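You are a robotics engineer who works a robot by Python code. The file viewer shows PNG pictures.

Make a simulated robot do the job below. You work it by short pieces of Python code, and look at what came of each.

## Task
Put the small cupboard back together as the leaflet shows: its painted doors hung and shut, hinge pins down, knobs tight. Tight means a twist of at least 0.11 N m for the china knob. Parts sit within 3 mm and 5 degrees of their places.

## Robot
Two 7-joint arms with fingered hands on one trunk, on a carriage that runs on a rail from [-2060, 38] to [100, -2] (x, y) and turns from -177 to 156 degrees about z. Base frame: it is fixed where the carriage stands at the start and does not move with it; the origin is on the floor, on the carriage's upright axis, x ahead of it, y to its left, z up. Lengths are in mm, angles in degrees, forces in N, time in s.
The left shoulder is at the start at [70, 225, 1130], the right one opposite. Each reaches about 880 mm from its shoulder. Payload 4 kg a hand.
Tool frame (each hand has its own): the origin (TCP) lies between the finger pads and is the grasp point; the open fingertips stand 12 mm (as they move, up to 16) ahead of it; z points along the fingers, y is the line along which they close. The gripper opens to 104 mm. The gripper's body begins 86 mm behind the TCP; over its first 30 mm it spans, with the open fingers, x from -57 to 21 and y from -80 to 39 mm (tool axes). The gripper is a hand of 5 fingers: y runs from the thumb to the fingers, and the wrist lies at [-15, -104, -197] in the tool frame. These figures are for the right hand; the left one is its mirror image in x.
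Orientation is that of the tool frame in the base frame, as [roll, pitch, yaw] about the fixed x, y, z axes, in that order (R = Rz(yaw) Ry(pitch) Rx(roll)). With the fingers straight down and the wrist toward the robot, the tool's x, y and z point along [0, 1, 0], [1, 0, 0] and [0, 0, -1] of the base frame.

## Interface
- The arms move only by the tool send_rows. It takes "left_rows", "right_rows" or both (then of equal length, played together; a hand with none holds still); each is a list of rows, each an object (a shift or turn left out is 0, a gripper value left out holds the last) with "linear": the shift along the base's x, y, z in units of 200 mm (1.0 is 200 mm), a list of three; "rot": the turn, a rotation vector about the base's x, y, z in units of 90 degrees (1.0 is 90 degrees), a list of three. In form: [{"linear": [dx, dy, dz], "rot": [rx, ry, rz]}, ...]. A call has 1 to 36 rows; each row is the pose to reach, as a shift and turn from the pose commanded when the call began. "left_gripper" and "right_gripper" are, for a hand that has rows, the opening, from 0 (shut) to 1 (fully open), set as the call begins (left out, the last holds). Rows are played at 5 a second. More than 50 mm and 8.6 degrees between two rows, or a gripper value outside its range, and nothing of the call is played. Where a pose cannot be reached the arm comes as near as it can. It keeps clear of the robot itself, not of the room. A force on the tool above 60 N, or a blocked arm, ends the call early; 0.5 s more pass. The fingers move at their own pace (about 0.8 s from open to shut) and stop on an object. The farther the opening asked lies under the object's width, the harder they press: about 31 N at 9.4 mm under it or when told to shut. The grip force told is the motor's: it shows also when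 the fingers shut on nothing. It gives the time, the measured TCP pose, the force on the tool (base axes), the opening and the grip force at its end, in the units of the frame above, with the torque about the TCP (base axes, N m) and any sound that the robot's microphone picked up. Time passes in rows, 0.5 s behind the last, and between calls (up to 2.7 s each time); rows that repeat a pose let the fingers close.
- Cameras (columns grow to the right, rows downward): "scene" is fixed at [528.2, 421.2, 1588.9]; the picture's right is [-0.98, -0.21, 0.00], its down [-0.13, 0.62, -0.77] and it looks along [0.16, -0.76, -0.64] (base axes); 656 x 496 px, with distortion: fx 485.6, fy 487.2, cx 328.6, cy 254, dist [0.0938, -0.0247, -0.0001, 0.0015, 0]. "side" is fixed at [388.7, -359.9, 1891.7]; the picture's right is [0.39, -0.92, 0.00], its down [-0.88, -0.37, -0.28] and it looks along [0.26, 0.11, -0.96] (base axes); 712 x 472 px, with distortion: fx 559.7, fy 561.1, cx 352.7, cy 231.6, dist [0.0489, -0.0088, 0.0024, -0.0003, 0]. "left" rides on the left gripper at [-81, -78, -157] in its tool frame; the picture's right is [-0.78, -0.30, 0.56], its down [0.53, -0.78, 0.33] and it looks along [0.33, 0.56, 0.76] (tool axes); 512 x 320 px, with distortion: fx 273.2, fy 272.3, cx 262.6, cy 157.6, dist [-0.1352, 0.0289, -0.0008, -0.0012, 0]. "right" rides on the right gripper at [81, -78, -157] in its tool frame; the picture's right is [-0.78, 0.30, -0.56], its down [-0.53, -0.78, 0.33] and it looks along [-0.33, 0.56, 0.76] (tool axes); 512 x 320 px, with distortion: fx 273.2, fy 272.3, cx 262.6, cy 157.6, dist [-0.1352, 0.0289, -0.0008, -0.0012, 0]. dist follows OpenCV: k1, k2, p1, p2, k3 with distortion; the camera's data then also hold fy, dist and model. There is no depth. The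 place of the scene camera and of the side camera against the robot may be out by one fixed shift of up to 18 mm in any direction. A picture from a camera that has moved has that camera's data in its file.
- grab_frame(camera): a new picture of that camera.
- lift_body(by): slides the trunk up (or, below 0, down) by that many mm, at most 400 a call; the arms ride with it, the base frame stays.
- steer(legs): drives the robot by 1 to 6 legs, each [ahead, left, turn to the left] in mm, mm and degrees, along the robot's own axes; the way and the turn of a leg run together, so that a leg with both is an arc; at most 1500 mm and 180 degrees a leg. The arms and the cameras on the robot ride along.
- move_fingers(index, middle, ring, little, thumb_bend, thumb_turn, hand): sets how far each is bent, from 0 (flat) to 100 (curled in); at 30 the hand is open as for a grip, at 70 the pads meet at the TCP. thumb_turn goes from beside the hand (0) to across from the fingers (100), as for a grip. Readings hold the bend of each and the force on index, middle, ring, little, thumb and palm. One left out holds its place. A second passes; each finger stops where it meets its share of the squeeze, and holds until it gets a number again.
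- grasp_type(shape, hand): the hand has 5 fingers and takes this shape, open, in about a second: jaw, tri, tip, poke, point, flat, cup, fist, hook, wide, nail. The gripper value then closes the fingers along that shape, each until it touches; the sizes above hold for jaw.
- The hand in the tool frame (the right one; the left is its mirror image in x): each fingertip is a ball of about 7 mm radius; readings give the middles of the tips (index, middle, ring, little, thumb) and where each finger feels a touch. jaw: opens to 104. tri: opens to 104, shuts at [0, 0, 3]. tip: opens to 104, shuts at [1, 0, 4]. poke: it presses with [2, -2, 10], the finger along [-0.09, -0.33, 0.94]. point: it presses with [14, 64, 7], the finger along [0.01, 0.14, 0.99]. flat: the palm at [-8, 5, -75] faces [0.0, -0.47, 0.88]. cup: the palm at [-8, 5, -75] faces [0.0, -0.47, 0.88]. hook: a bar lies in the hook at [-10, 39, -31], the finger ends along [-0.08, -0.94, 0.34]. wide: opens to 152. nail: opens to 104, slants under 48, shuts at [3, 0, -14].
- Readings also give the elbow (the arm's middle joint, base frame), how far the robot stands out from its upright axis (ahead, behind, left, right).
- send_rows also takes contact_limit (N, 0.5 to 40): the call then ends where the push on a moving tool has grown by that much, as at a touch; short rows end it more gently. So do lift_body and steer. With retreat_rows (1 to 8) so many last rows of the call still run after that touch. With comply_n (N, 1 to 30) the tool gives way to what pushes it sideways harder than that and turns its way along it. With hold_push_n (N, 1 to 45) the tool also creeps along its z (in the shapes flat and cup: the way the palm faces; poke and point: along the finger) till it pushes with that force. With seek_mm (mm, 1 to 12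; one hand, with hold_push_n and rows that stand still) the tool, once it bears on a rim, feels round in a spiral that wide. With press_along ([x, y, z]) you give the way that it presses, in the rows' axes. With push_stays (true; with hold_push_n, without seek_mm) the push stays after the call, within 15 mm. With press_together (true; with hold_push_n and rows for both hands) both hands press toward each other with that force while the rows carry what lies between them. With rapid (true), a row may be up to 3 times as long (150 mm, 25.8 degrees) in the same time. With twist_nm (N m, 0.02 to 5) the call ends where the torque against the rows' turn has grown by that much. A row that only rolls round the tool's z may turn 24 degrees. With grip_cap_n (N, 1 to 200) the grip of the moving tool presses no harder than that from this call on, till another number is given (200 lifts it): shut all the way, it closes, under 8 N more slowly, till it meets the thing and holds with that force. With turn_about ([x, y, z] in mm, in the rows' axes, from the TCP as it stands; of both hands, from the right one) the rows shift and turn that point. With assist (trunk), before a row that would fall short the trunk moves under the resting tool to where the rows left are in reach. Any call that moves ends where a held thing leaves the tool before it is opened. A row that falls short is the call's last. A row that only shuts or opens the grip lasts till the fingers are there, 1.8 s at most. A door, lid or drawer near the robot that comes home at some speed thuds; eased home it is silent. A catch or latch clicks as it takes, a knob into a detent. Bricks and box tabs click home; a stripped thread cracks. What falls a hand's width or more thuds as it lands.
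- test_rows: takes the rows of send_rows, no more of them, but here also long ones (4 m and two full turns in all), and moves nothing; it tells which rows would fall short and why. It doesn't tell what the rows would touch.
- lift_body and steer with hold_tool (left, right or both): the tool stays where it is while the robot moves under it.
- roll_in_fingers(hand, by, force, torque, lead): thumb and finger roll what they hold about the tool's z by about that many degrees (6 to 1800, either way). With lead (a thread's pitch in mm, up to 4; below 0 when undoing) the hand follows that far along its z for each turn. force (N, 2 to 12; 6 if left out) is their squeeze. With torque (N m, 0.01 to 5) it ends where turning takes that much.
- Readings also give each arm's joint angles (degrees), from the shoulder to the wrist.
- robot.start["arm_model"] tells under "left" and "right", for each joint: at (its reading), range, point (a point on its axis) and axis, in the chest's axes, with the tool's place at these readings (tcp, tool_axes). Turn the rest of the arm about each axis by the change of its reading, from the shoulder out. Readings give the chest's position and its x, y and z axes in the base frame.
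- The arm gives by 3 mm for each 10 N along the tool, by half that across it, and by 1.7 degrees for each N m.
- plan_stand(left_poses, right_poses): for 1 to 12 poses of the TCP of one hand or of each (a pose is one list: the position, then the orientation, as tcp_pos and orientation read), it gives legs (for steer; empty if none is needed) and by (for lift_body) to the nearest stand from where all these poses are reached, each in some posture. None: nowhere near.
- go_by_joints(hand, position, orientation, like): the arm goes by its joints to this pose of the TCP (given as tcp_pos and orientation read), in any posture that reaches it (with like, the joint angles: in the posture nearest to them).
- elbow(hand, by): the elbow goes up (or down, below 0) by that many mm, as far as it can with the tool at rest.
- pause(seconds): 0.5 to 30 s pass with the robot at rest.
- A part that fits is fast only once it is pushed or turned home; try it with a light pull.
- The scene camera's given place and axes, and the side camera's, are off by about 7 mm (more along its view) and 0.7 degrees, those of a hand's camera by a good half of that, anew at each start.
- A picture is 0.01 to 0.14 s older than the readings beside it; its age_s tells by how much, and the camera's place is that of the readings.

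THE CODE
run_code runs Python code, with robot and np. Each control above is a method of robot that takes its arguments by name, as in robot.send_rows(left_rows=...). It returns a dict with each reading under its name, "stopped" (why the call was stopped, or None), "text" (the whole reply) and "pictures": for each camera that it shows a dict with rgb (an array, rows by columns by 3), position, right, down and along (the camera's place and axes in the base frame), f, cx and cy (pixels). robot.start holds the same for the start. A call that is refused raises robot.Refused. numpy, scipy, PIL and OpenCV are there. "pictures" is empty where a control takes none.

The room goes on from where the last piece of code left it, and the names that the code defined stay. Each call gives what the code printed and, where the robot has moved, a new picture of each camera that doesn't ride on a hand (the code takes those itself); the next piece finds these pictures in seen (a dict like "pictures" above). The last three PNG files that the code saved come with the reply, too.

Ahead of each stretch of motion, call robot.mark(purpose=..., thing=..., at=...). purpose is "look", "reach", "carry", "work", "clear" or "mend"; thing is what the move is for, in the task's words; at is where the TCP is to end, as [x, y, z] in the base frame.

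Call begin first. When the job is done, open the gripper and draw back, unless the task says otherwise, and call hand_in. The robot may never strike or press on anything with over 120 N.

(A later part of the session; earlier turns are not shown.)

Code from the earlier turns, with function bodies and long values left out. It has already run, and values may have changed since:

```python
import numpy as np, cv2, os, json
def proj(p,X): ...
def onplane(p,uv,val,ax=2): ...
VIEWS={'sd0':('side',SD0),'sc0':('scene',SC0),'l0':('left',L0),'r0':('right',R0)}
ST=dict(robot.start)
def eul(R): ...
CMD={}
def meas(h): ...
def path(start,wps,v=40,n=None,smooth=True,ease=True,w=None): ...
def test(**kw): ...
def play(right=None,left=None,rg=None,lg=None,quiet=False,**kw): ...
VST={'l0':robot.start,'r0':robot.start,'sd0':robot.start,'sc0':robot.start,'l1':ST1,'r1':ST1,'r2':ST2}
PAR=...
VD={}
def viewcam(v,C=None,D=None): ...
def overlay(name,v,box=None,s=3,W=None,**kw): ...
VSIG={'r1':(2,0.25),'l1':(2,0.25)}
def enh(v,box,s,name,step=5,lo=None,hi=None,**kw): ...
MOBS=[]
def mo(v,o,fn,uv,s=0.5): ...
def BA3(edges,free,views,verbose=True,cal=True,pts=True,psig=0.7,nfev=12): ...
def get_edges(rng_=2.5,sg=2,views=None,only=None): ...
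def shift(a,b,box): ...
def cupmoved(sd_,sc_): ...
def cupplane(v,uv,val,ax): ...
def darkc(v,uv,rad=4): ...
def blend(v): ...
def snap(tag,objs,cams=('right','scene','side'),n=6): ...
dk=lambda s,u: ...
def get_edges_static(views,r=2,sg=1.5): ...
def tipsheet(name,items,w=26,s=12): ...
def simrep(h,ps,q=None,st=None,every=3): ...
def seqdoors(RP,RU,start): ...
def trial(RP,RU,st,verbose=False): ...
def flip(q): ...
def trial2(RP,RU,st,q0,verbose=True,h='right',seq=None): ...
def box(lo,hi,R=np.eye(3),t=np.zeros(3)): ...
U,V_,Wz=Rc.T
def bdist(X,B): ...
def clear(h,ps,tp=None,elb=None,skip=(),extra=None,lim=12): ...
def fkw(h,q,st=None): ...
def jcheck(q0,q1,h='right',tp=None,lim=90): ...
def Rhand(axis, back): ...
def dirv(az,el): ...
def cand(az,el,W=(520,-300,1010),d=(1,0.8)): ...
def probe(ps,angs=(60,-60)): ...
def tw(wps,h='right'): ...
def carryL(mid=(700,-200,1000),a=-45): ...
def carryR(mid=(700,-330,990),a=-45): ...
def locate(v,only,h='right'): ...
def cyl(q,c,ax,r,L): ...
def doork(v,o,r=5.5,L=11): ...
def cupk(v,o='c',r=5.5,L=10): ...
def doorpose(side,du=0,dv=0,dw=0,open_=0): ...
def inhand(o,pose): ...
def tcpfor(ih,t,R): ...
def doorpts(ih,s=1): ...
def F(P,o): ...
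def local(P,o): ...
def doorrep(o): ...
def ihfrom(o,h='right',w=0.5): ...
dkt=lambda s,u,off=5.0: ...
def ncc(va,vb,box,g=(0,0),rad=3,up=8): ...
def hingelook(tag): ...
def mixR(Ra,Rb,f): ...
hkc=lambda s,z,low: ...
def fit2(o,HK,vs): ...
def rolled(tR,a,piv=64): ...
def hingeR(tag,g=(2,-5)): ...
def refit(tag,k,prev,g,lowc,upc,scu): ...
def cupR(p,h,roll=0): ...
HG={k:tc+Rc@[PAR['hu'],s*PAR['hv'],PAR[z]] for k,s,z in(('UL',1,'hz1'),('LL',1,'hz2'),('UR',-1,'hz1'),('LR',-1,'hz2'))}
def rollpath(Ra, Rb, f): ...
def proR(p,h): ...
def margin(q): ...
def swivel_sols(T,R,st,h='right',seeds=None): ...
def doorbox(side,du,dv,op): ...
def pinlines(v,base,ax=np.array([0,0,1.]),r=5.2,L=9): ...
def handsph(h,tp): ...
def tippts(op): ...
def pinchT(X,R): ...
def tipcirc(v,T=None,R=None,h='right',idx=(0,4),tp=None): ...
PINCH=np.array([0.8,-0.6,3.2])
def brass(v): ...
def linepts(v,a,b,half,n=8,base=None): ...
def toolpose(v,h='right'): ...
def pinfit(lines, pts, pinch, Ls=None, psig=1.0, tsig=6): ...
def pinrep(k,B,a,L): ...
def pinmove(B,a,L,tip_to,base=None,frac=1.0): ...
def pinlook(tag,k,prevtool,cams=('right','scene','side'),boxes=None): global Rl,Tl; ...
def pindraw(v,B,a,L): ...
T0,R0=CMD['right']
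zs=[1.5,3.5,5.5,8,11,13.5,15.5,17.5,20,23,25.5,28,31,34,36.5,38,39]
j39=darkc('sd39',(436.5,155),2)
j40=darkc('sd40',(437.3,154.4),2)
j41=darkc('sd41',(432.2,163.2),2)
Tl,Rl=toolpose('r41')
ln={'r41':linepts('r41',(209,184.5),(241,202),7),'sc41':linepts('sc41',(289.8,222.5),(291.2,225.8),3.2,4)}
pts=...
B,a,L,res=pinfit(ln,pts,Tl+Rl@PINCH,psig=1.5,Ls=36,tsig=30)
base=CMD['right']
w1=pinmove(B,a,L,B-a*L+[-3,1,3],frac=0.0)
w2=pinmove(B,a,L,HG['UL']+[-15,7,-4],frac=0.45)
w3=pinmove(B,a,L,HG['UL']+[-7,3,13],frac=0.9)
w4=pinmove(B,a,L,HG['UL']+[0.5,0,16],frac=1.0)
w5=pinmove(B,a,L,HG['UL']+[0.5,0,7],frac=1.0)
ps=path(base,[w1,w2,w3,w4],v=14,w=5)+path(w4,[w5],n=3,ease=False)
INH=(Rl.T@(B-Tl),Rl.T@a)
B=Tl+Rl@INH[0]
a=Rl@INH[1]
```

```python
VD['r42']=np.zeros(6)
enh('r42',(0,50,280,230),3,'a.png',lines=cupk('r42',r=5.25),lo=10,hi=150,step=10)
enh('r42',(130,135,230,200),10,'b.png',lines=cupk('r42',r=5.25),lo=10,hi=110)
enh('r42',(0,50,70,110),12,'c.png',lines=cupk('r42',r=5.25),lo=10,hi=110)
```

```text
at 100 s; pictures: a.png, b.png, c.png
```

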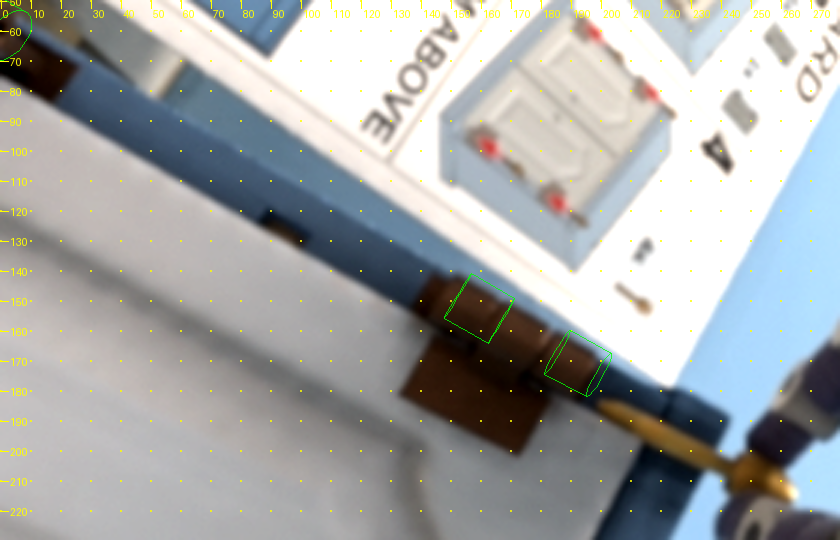

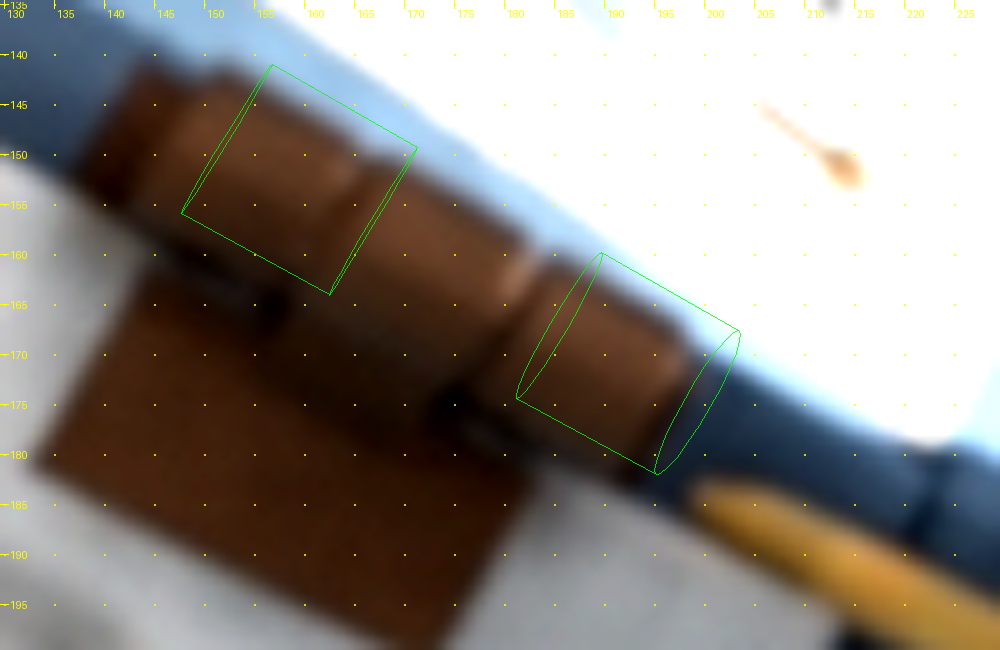

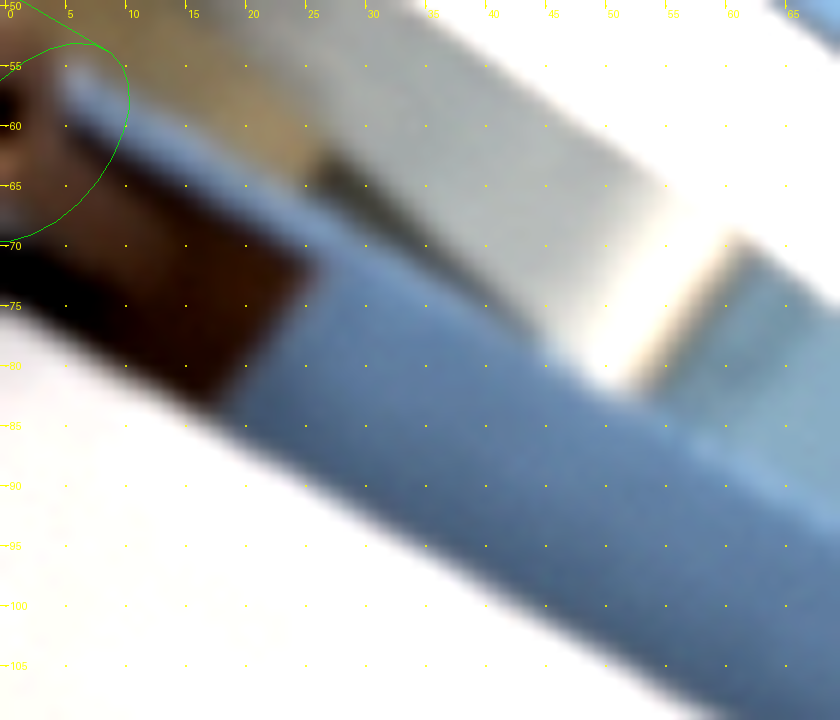

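```python
def lochinge(v,s,z,low,top,extra=()):
    MOBS[:]=[m for m in MOBS if m[0]!=v]
    if low is not None: mo(v,'c',hkc(s,z,1),low,0.4)
    if top is not None: mo(v,'c',hkc(s,z,0),top,0.4)
    for fn,uv in extra: mo(v,'c',fn,uv,0.5)
    VSIG[v]=(1.5,0.15); VD[v]=np.zeros(6); BA3({},[],[v],cal=False,pts=False,nfev=30)
    return toolpose(v)
Tl,Rl=lochinge('r42',1,'hz1',(154.3,152.7),(187.9,171.2)); print(Tl)
ln={'r42':linepts('r42',(205,186.8),(240,204.3),7)}
pts=[('r42',None,(198.3,183.8),0.7),('r42',0,(245,206.7),1.2),('sc42',None,(280.8,209.0),0.6),('sc42',-27,(280.5,205.5),0.6),('sd42',14.5,(437.1,141.5),0.5)]
B,a,L,res=pinfit(ln,pts,Tl+Rl@PINCH,psig=1.5,Ls=36,tsig=30); pinrep('UL',B,a,L); print(res,Rl.T@a)
enh('r42',(125,140,275,230),7,'a.png',lines=cupk('r42',r=5.25)+pindraw('r42',B,a,L),lo=10,hi=150)
enh('sc42',(270,195,300,230),22,'b.png',lo=10,hi=170,lines=pindraw('sc42',B,a,L))
enh('sd42',(415,130,450,170),20,'c.png',lo=10,hi=190,lines=pindraw('sd42',B,a,L))
print('door',ncc('sd35','sd42',(470,155,503,178)))
```

```text
r42 [ 2.48 -0.08  1.29  0.   -0.06 -0.01]

pts>0.8px []
[ 791.71663989 -340.88427003 1087.30285102]
tip [ 9.22 -3.11  6.3 ] head base [ 4.18 -2.59 41.95] lean (du,dv per height, deg) [-8.02  0.83] L 36
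[-0.4 -0.4 -0.5  0.1  0.6  0.3  0.2 -0.1  0.2 -0.4  0.3  0.6 -0.5  0.4  0.4  0.2 -0.1 -0.   0.4 -1.1  0.  -0.3  0.   0. ] [-0.98347809 -0.01585081 -0.18033191]
door (array([ 0.25 , -0.125]), 0.959)
at 100 s; pictures: a.png, b.png, c.png
```

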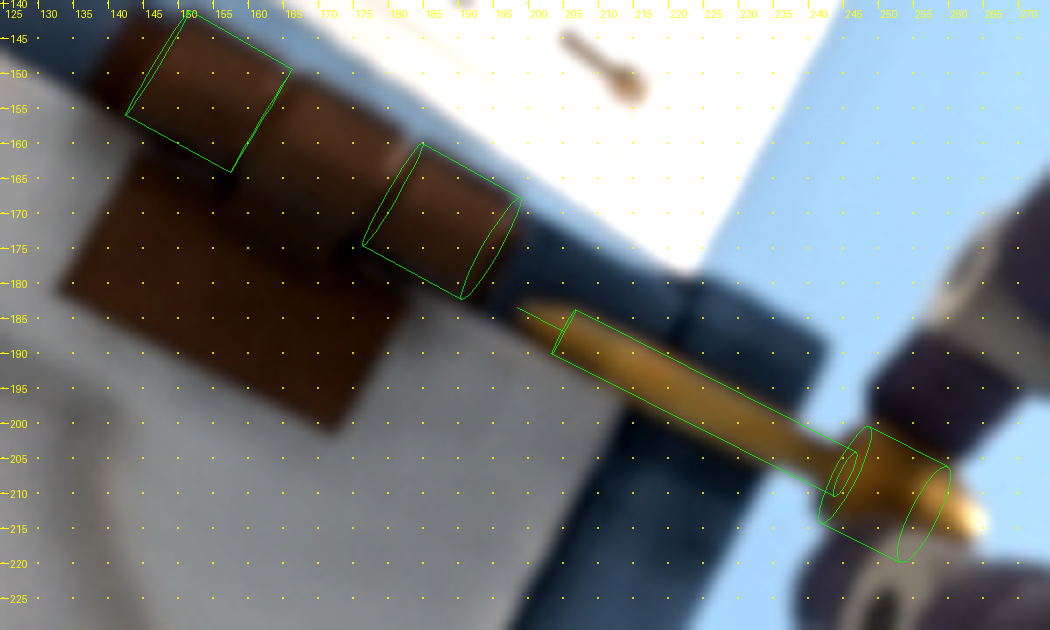

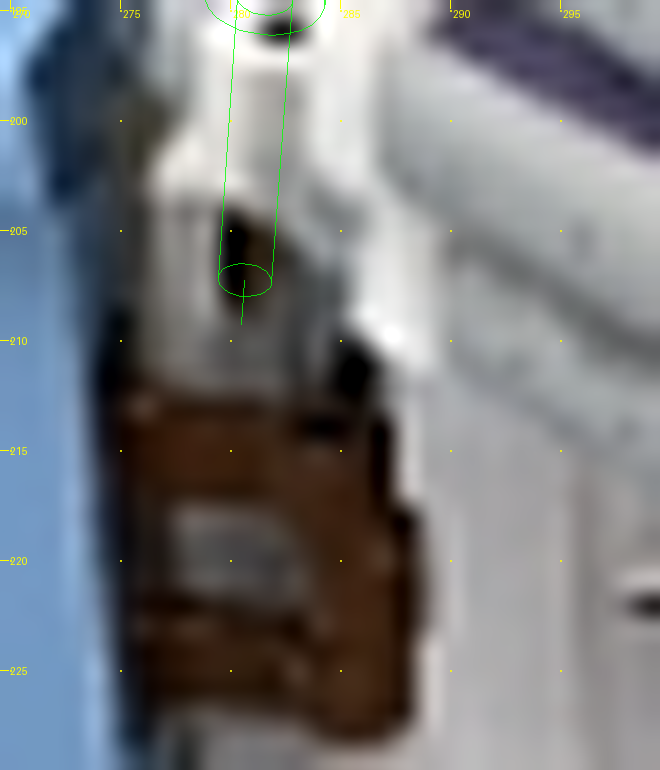

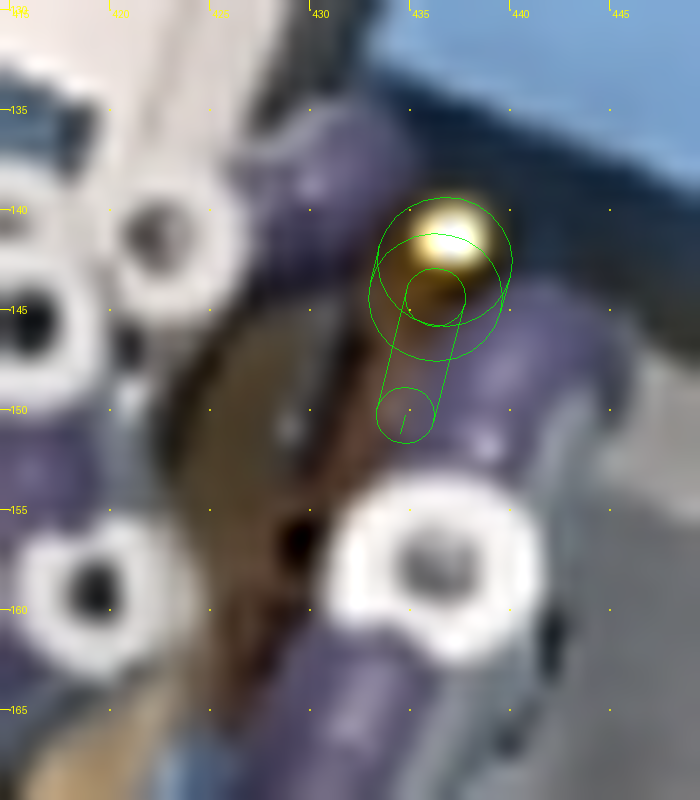

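```python
Rc,tc=F(PAR,'c')
Pn=B+7.3*a
a2=Rc@np.array([np.sin(np.radians(-8.0)),np.sin(np.radians(2.6)),0.99]); a2/=np.linalg.norm(a2); B2=Pn-7.3*a2
base=CMD['right']
w1=pinmove(B2,a2,L,HG['UL']+[5,-1,10],frac=0.4)
w2=pinmove(B2,a2,L,HG['UL']+[0,0,14],frac=1.0)
w3=pinmove(B2,a2,L,HG['UL']+[0,0,6],frac=1.0)
ps=path(base,[w1,w2],n=3,ease=False)+path(w2,[w3],n=3,ease=False)
INH=(Rl.T@(B2-Tl),Rl.T@a2)
r=play(right=ps)
def pinsnap(tag,rb=(125,140,275,230),scb=(270,195,300,230),sdb=(415,130,450,170)):
    vs=snap(tag,'c'); v='r'+tag
    enh(v,rb,7,'a.png',lines=cupk(v,r=5.25),lo=10,hi=130)
    enh('sc'+tag,scb,22,'b.png',lo=10,hi=170)
    enh('sd'+tag,sdb,20,'c.png',lo=10,hi=190)
pinsnap('43')
```

```text
right t 101.3 stopped: None | tcp [ 787.6 -338.4 1087. ] err [ 0.5 -0.3 -0.3] [-0.2 -0.1 -0. ] | F [0.7, -0.5, -0.2] M [0.0, -0.01, 0.0] | w 4.1 9.2 [8.7, 0.0, 0.0, 0.0, 8.6, 0.1] 
    q [8.9, 51.8, 22.5, 116.1, 49.7, -50.7, -73.9] elbow [342.2, -451.9, 932.8] chest z 1131.3
   * right_touch : [[1.5, 3.5, 4.7], None, None, None, [1.6, -6.6, 5.3]]
   * right joints allow a turn about the tool's z of : [90.0, -200.0]
at 101 s; pictures: scene, side, a.png, b.png, c.png
```

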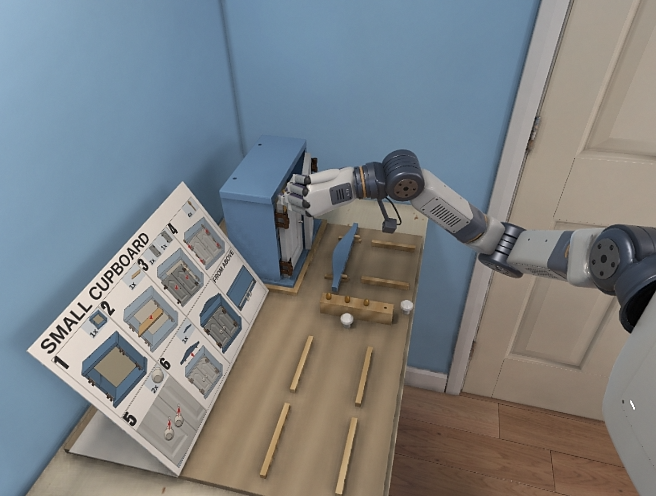

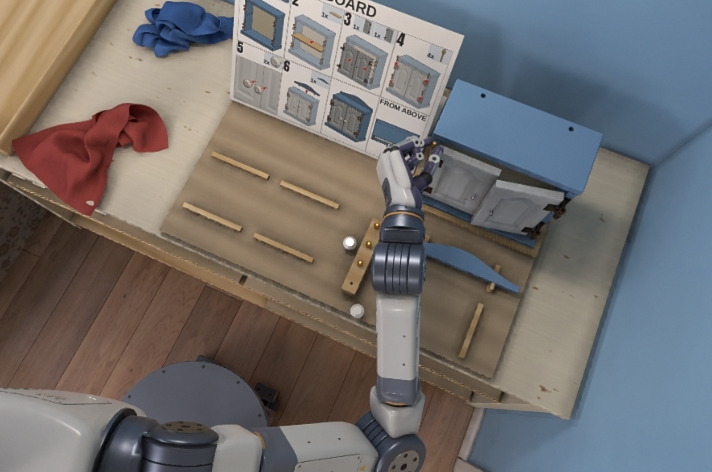

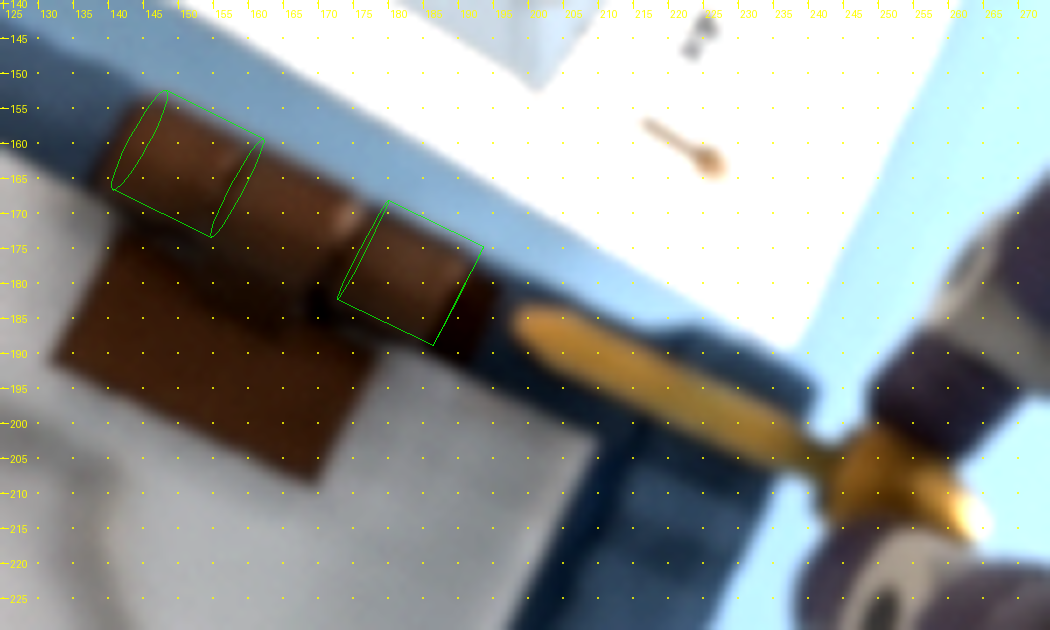

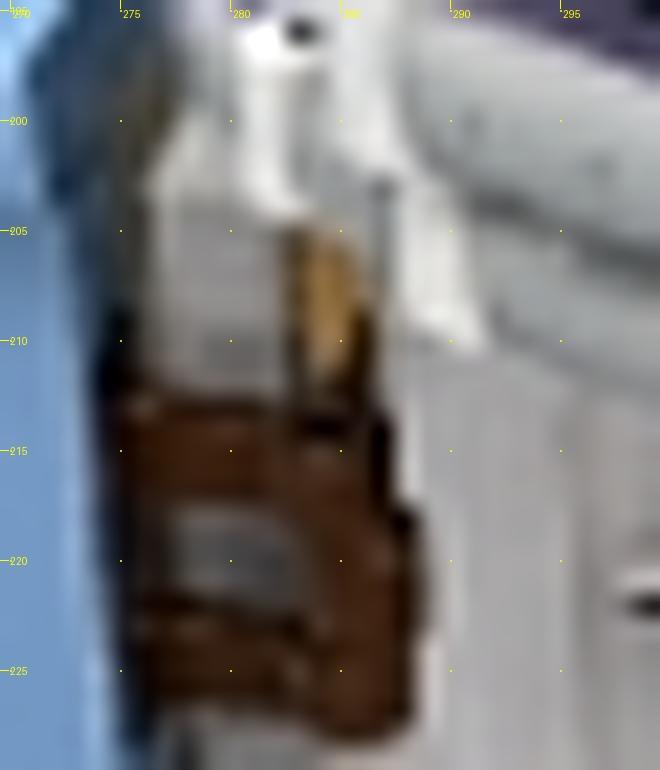

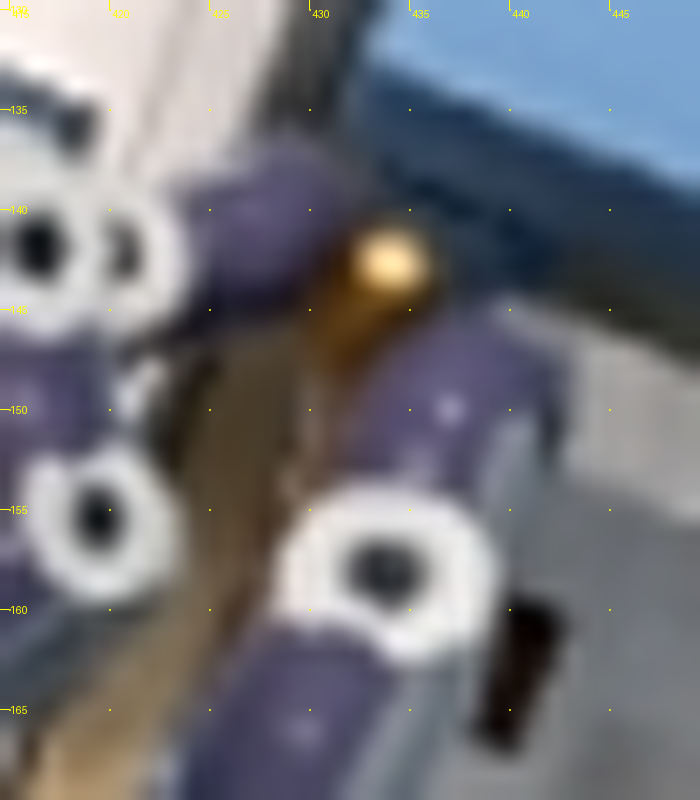

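```python
def knuv(v,s,z):
    Rc,tc=F(PAR,'c'); q=viewcam(v); return [proj(q,tc+Rc@hkc(s,z,l)(PAR))[0] for l in(1,0)]
k0,k1=knuv('r43',1,'hz1'); print(k0,k1)
Tl,Rl=lochinge('r43',1,'hz1',k0+[-0.9,0.2],k1+[-0.9,0.2]); print(Tl)
ln={'r43':linepts('r43',(205,187.6),(238,204),7),'sc43':linepts('sc43',(284.1,206),(284.4,209.5),3.2,4)}
pts=[('r43',None,(197.8,184.6),0.7),('r43',0,(244.5,207),1.0),('sc43',None,(284.5,211.6),0.5),('sd43',14.5,(434.1,142.7),0.5)]
B,a,L,res=pinfit(ln,pts,Tl+Rl@PINCH,psig=1.5,Ls=36,tsig=30); pinrep('UL',B,a,L); print(res,Rl.T@a,ln['sc43'])
enh('r43',(165,160,235,210),14,'a.png',lines=cupk('r43',r=5.25)+pindraw('r43',B,a,L),lo=10,hi=110)
```

```text
[151.53155406 163.01482496] [183.32321348 178.52635017]
r43 [ 0.5  -0.11  0.14 -0.   -0.02 -0.  ]

pts>0.8px []
[ 787.17616202 -337.86317806 1087.84395353]
tip [-0.41  0.76  5.61] head base [-1.21  0.8  41.6 ] lean (du,dv per height, deg) [-1.27  0.06] L 36
[ 0.   0.1 -0.1 -0.1  0.2  0.3  0.1  0.2 -0.8 -0.3  0.1  0.8 -0.6  0.1  0.5  0.1  0.1 -0.6  0.3  0.1  0.6 -0.9 -0.2 -0.   0.   0. ] [-0.97803582  0.00415241 -0.20839554] [[283.99228105 206.00923305]
 [284.22479254 207.16454159]
 [284.43972275 208.3213571 ]
 [284.74572685 209.47036627]]
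at 101 s; pictures: a.png
```

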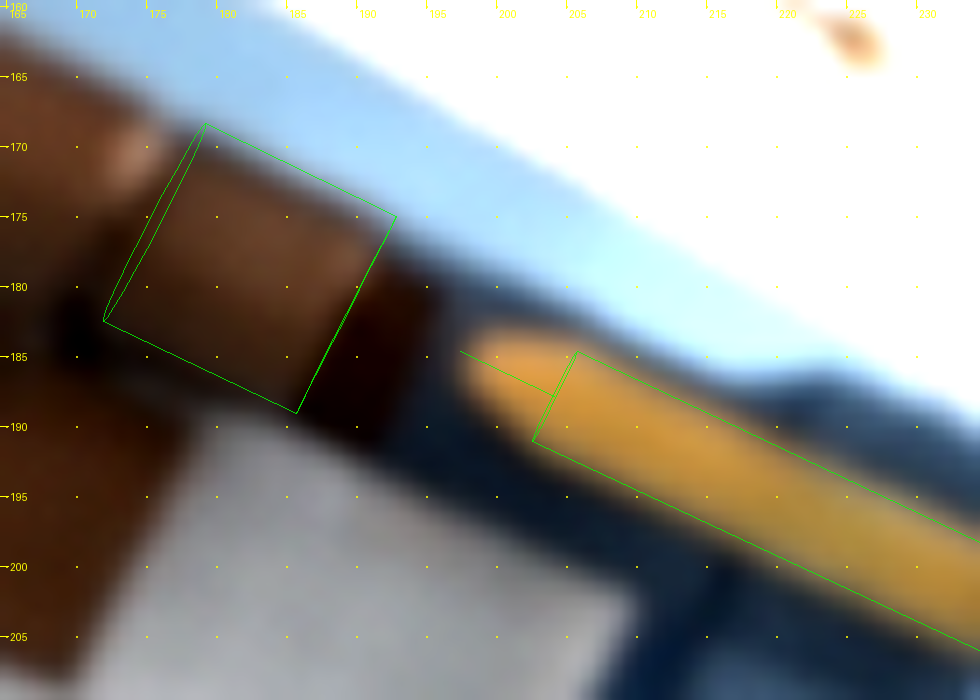

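```python
T0,R0=CMD['right']
ps=[(T0+f*(0.5*U-0.8*V_)-z*Wz,R0) for f,z in((0.5,2),(1,4),(1,5.2))]
robot.mark(purpose='work',thing='hinge pin',at=[float(x) for x in T0-41.6*Wz])
r=play(right=ps)
pinsnap('44',rb=(160,160,235,215))
enh('r44',(165,160,235,210),14,'a.png',lo=10,hi=110)
```

```text
right t 102.1 stopped: None | tcp [ 787.7 -341.  1081.8] err [ 0.1 -2.  -0.3] [-0.2 -0.1 -0. ] | F [-0.2, -0.7, -0.6] M [0.02, -0.01, 0.0] | w 4.1 8.8 [8.7, 0.0, 0.1, 0.0, 8.7, 0.0] 
    q [8.1, 51.5, 22.9, 115.8, 49.9, -49.9, -74.6] elbow [340.6, -451.8, 926.8] chest z 1131.3
   * right_touch : [[1.0, 3.8, 5.6], None, None, None, [0.8, -6.6, 5.4]]
   * right joints allow a turn about the tool's z of : [90.0, -200.0]
at 102 s; pictures: scene, side, b.png, c.png, a.png
```

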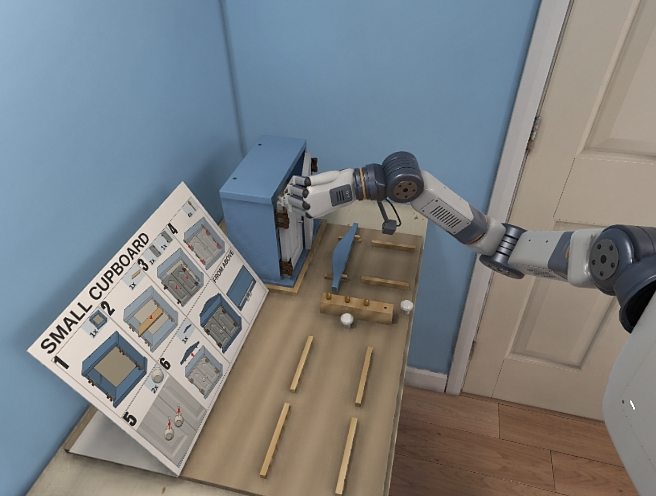

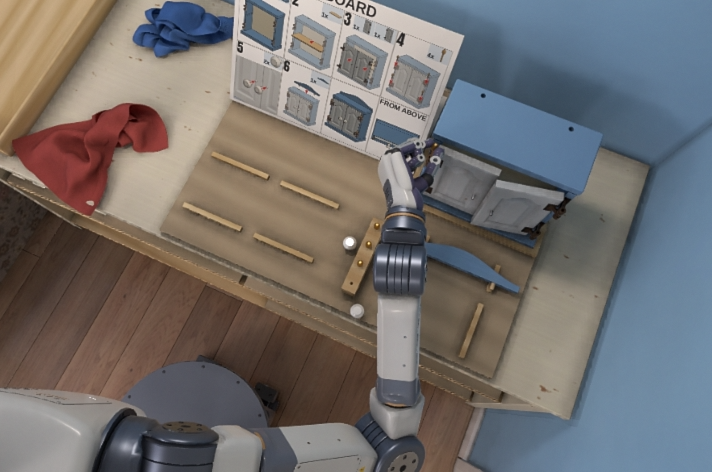

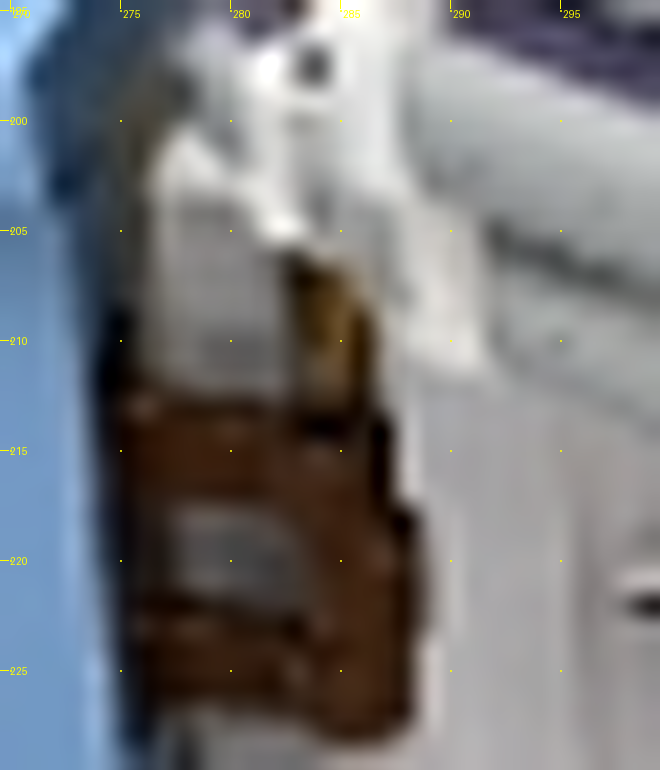

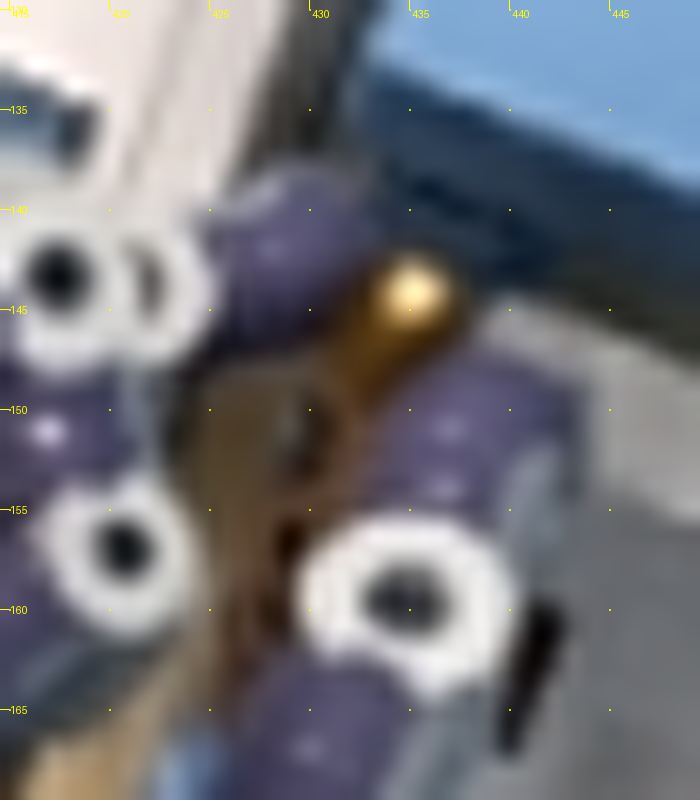

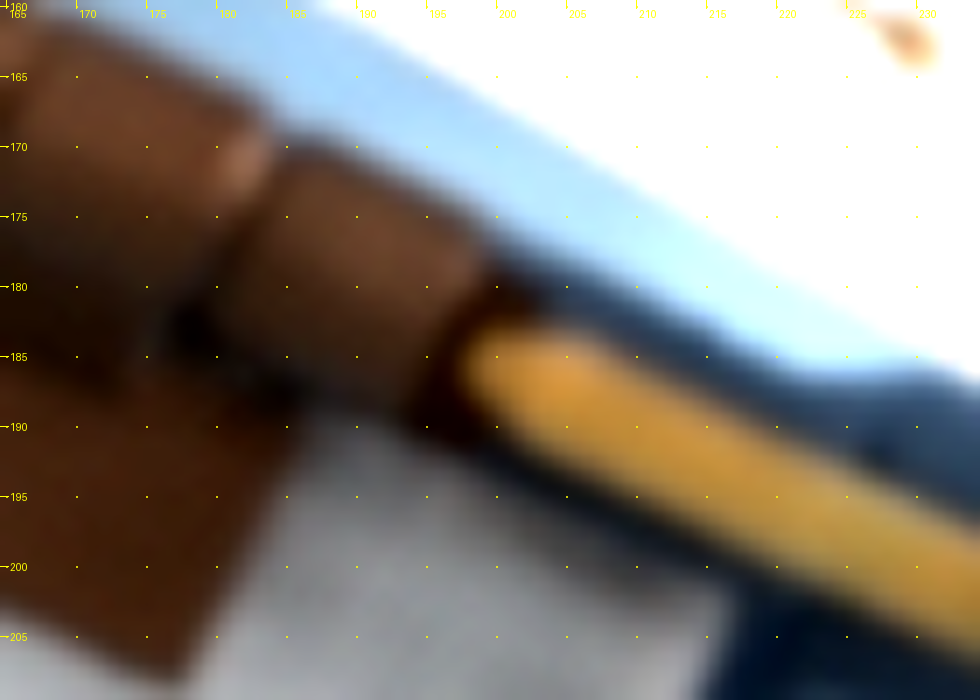

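```python
d,sc=ncc('r43','r44',(140,155,182,195),(7,0)); print(d,sc)
Tl,Rl=lochinge('r44',1,'hz1',k0+[-0.9,0.2]+d,k1+[-0.9,0.2]+d); print(Tl)
ln={'r44':linepts('r44',(205,187.6),(238,204),7),'sc44':linepts('sc44',(284.4,208),(284.6,211),3.2,4)}
pts=[('r44',None,(197.8,184.6),0.7),('r44',0,(244.5,207),1.0),('sd44',14.5,(435.15,144.2),0.5)]
B,a,L,res=pinfit(ln,pts,Tl+Rl@PINCH,psig=1.5,Ls=36,tsig=30); pinrep('UL',B,a,L)
T0,R0=CMD['right']
ps=[(T0+f*(0.6*V_+0.15*U)-z*Wz,R0) for f,z in((1,0.2),(1,1.2),(1,2.7),(1,4.5))]
r=play(right=ps)
pinsnap('45',rb=(160,160,235,215))
enh('r45',(165,160,275,225),9,'a.png',lo=10,hi=110)
```

```text
[8.  0.5] 0.988
r44 [ 0.95 -0.07  0.4  -0.   -0.03 -0.  ]

pts>0.8px []
[ 787.84776375 -339.80374657 1083.01158785]
tip [-0.46 -1.06  0.81] head base [-0.72 -1.2  36.81] lean (du,dv per height, deg) [-0.41 -0.21] L 36
right t 103.2 stopped: None | tcp [ 787.1 -339.3 1075.9] err [-0.6 -0.9 -1.7] [-0.2 -0.1 -0. ] | F [0.3, 1.0, -0.2] M [0.01, 0.01, 0.01] | w 4.1 8.9 [8.7, 0.0, 0.0, 0.0, 8.6, 0.0] 
    q [7.6, 51.0, 22.8, 115.9, 49.4, -49.5, -74.7] elbow [336.8, -454.4, 929.5] chest z 1131.3
   * right_touch : [[1.1, 4.1, 4.0], None, None, None, [1.2, -6.9, 4.5]]
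   * right joints allow a turn about the tool's z of : [90.0, -200.0]
at 103 s; pictures: scene, side, b.png, c.png, a.png
```

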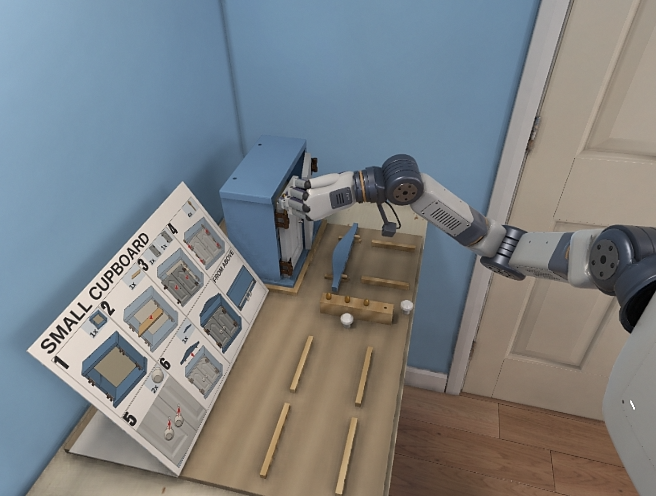

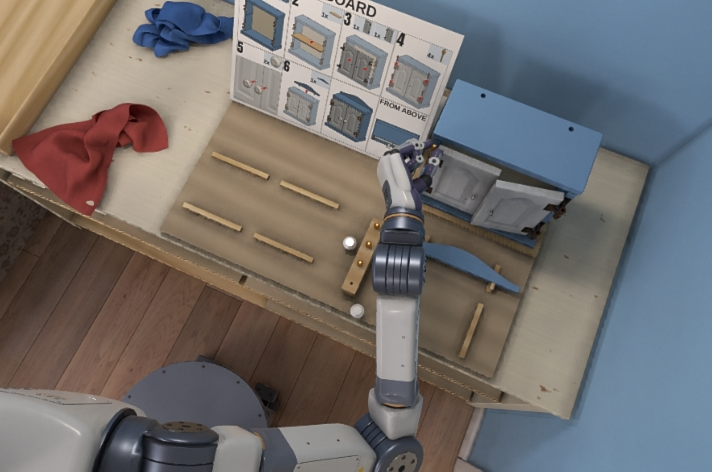

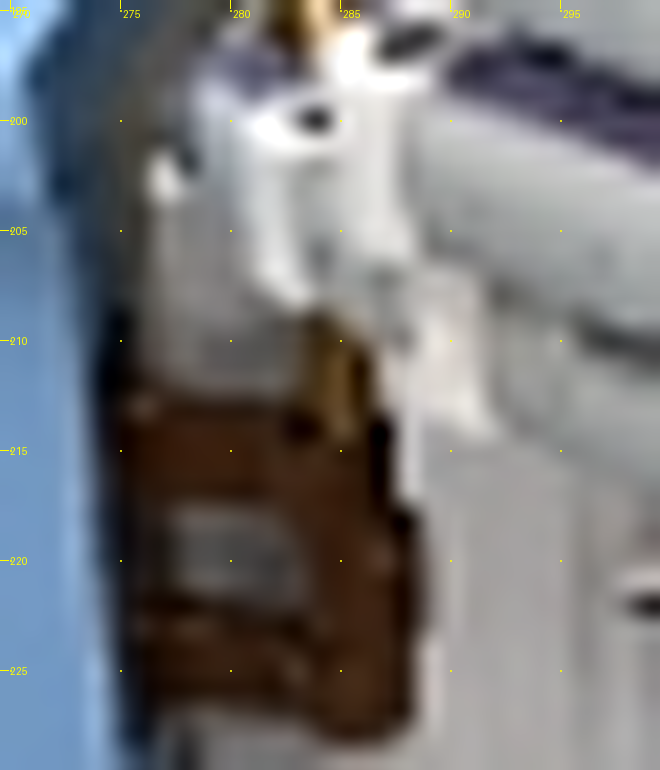

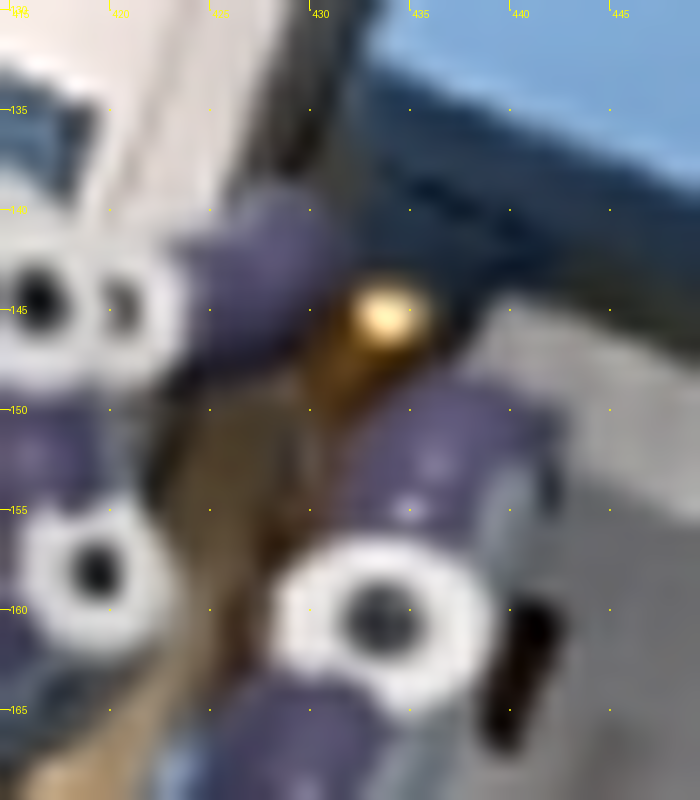

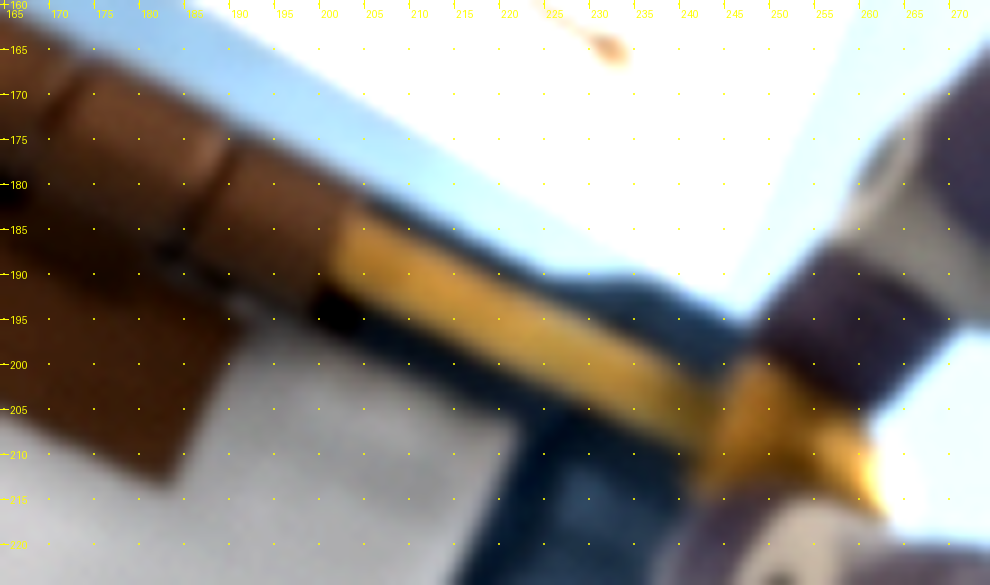

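```python
T0,R0=CMD['right']
zs=[2,4.5,7,9,11,13,16,19,21.5,24,27,30,31.8,33]
ps=[(T0+(0.4*U-0.1*V_)*min(1,z/7)-Wz*z,R0) for z in zs]
r=play(right=ps,contact_limit=4)
print(ST['right_fingertips'],'went',(T0-meas('right')[0]))
vs=snap('46','c')
enh('r46',(165,160,285,245),8,'a.png',lo=10,hi=130)
enh('sc46',(265,190,305,240),16,'b.png',lo=10,hi=170)
enh('sd46',(410,135,450,175),20,'c.png',lo=10,hi=190)
```

```text
right t 105.2 stopped: stopped in row 7 (right hand): the force on the tool changed by as much as was asked; the commanded pose now lies on the row's line, as far along as the tool got | tcp [ 787.8 -338.6 1066.8] err [-0.3 -0.1 22.2] [-0.1 -0.2 -0. ] | F [0.0, 0.6, 2.1] M [0.02, -0.02, 0.03] | w 4.2 9.1 [8.8, 0.0, 0.0, 0.0, 8.7, 0.0] 
    q [6.4, 50.3, 22.8, 115.8, 49.0, -48.3, -75.2] elbow [333.5, -448.5, 919.4] chest z 1131.2
   * right_touch : [[0.7, 3.3, 5.1], None, None, None, [-0.5, -6.4, 5.0]]
   * right joints allow a turn about the tool's z of : [90.0, -200.0]
   * stopped in row 7 (right hand) : the force on the tool changed by as much as was asked; the commanded pose now lies on the row's line, as far along as the tool got
[[2.0, 8.4, 5.3], [-9.3, -1.8, -58.2], [-24.9, -3.4, -66.4], [-36.7, -5.9, -69.9], [0.5, -12.0, 3.2]] went [-0.05186397  0.23961243 10.75096487]
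at 105 s; pictures: scene, side, a.png, b.png, c.png
```

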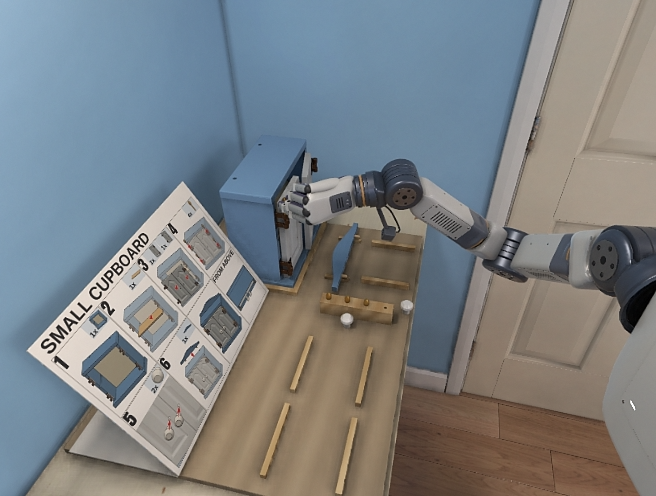

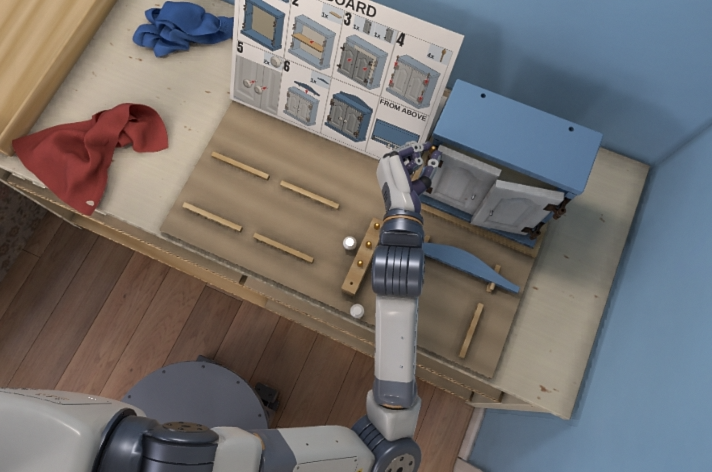

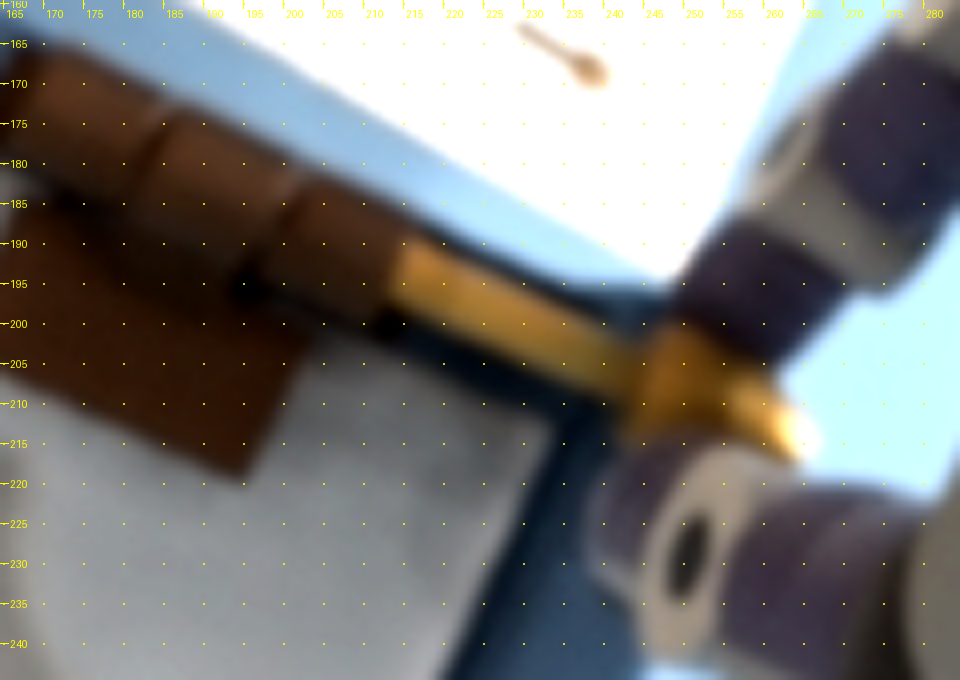

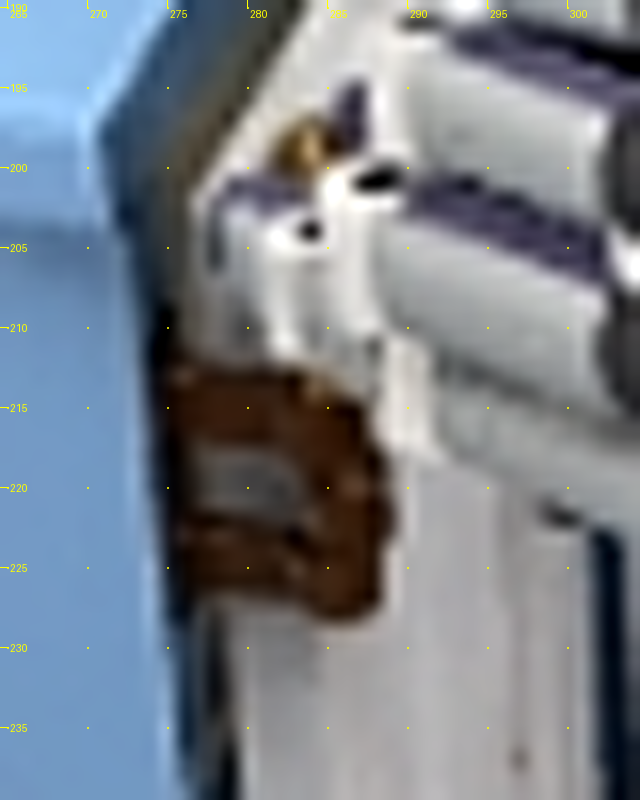

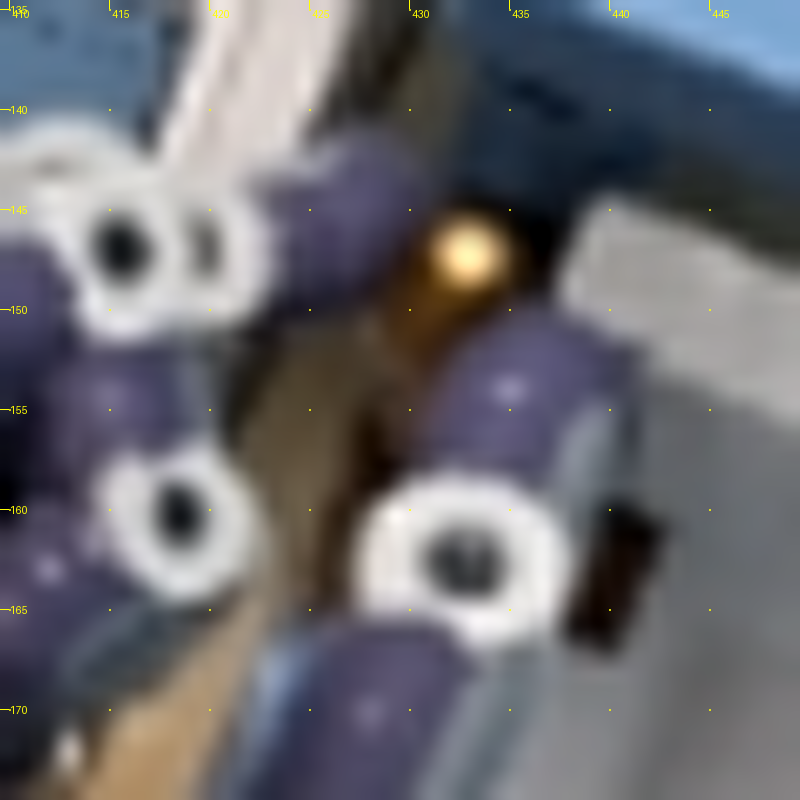

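```python
def brightc(v,uv,rad=2):
    g=VIEWS[v][1]['rgb'].astype(float).sum(2); u,w=uv
    for _ in range(4):
        ys,xs=np.mgrid[int(w)-rad-2:int(w)+rad+3,int(u)-rad-2:int(u)+rad+3]; ok=np.hypot(xs-u,ys-w)<=rad+0.5; val=g[ys[ok],xs[ok]]
        wt=np.clip(val-(val.max()+val.min())/2,0,None); u=(xs[ok]*wt).sum()/wt.sum(); w=(ys[ok]*wt).sum()/wt.sum()
    return np.array([u,w]).round(2)
for t,uv,hh in(('43',(434.1,142.7),41.6),('44',(435.1,144.2),36.8),('45',(433.9,145.4),32.3),('46',(433,147.3),23.2)):
    c=brightc('sd'+t,uv); print(t,c,cupplane('sd'+t,c,181.77+hh+14.5,2)-[PAR['hu'],PAR['hv'],0])
print('door top',ncc('sd35','sd46',(470,155,503,178)),'vs sd26',ncc('sd26','sd46',(470,155,503,178)),ncc('sd26','sd45',(470,155,503,178)))
enh('sc46',(275,208,297,234),30,'a.png',lo=10,hi=150,lines=cupk('sc46',r=5.25))
enh('sc35',(275,208,297,234),30,'b.png',lo=10,hi=150,lines=cupk('sc35',r=5.25))
enh('sd17',(422,150,438,170),40,'c.png',lo=0,hi=110)
```

```text
43 [434.09 142.6 ] [ -1.36417012   1.15876554 237.9       ]
44 [435.29 144.13] [ -0.66417012  -1.34123446 233.1       ]
45 [433.84 145.31] [ -1.26417012   0.15876554 228.6       ]
46 [432.91 147.29] [ -0.66417012   0.65876554 219.5       ]
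door top (array([0.25, 0.  ]), 0.956) vs sd26 (array([-0.125,  0.   ]), 0.98) (array([ 0.   , -0.125]), 0.976)
at 105 s; pictures: a.png, b.png, c.png
```

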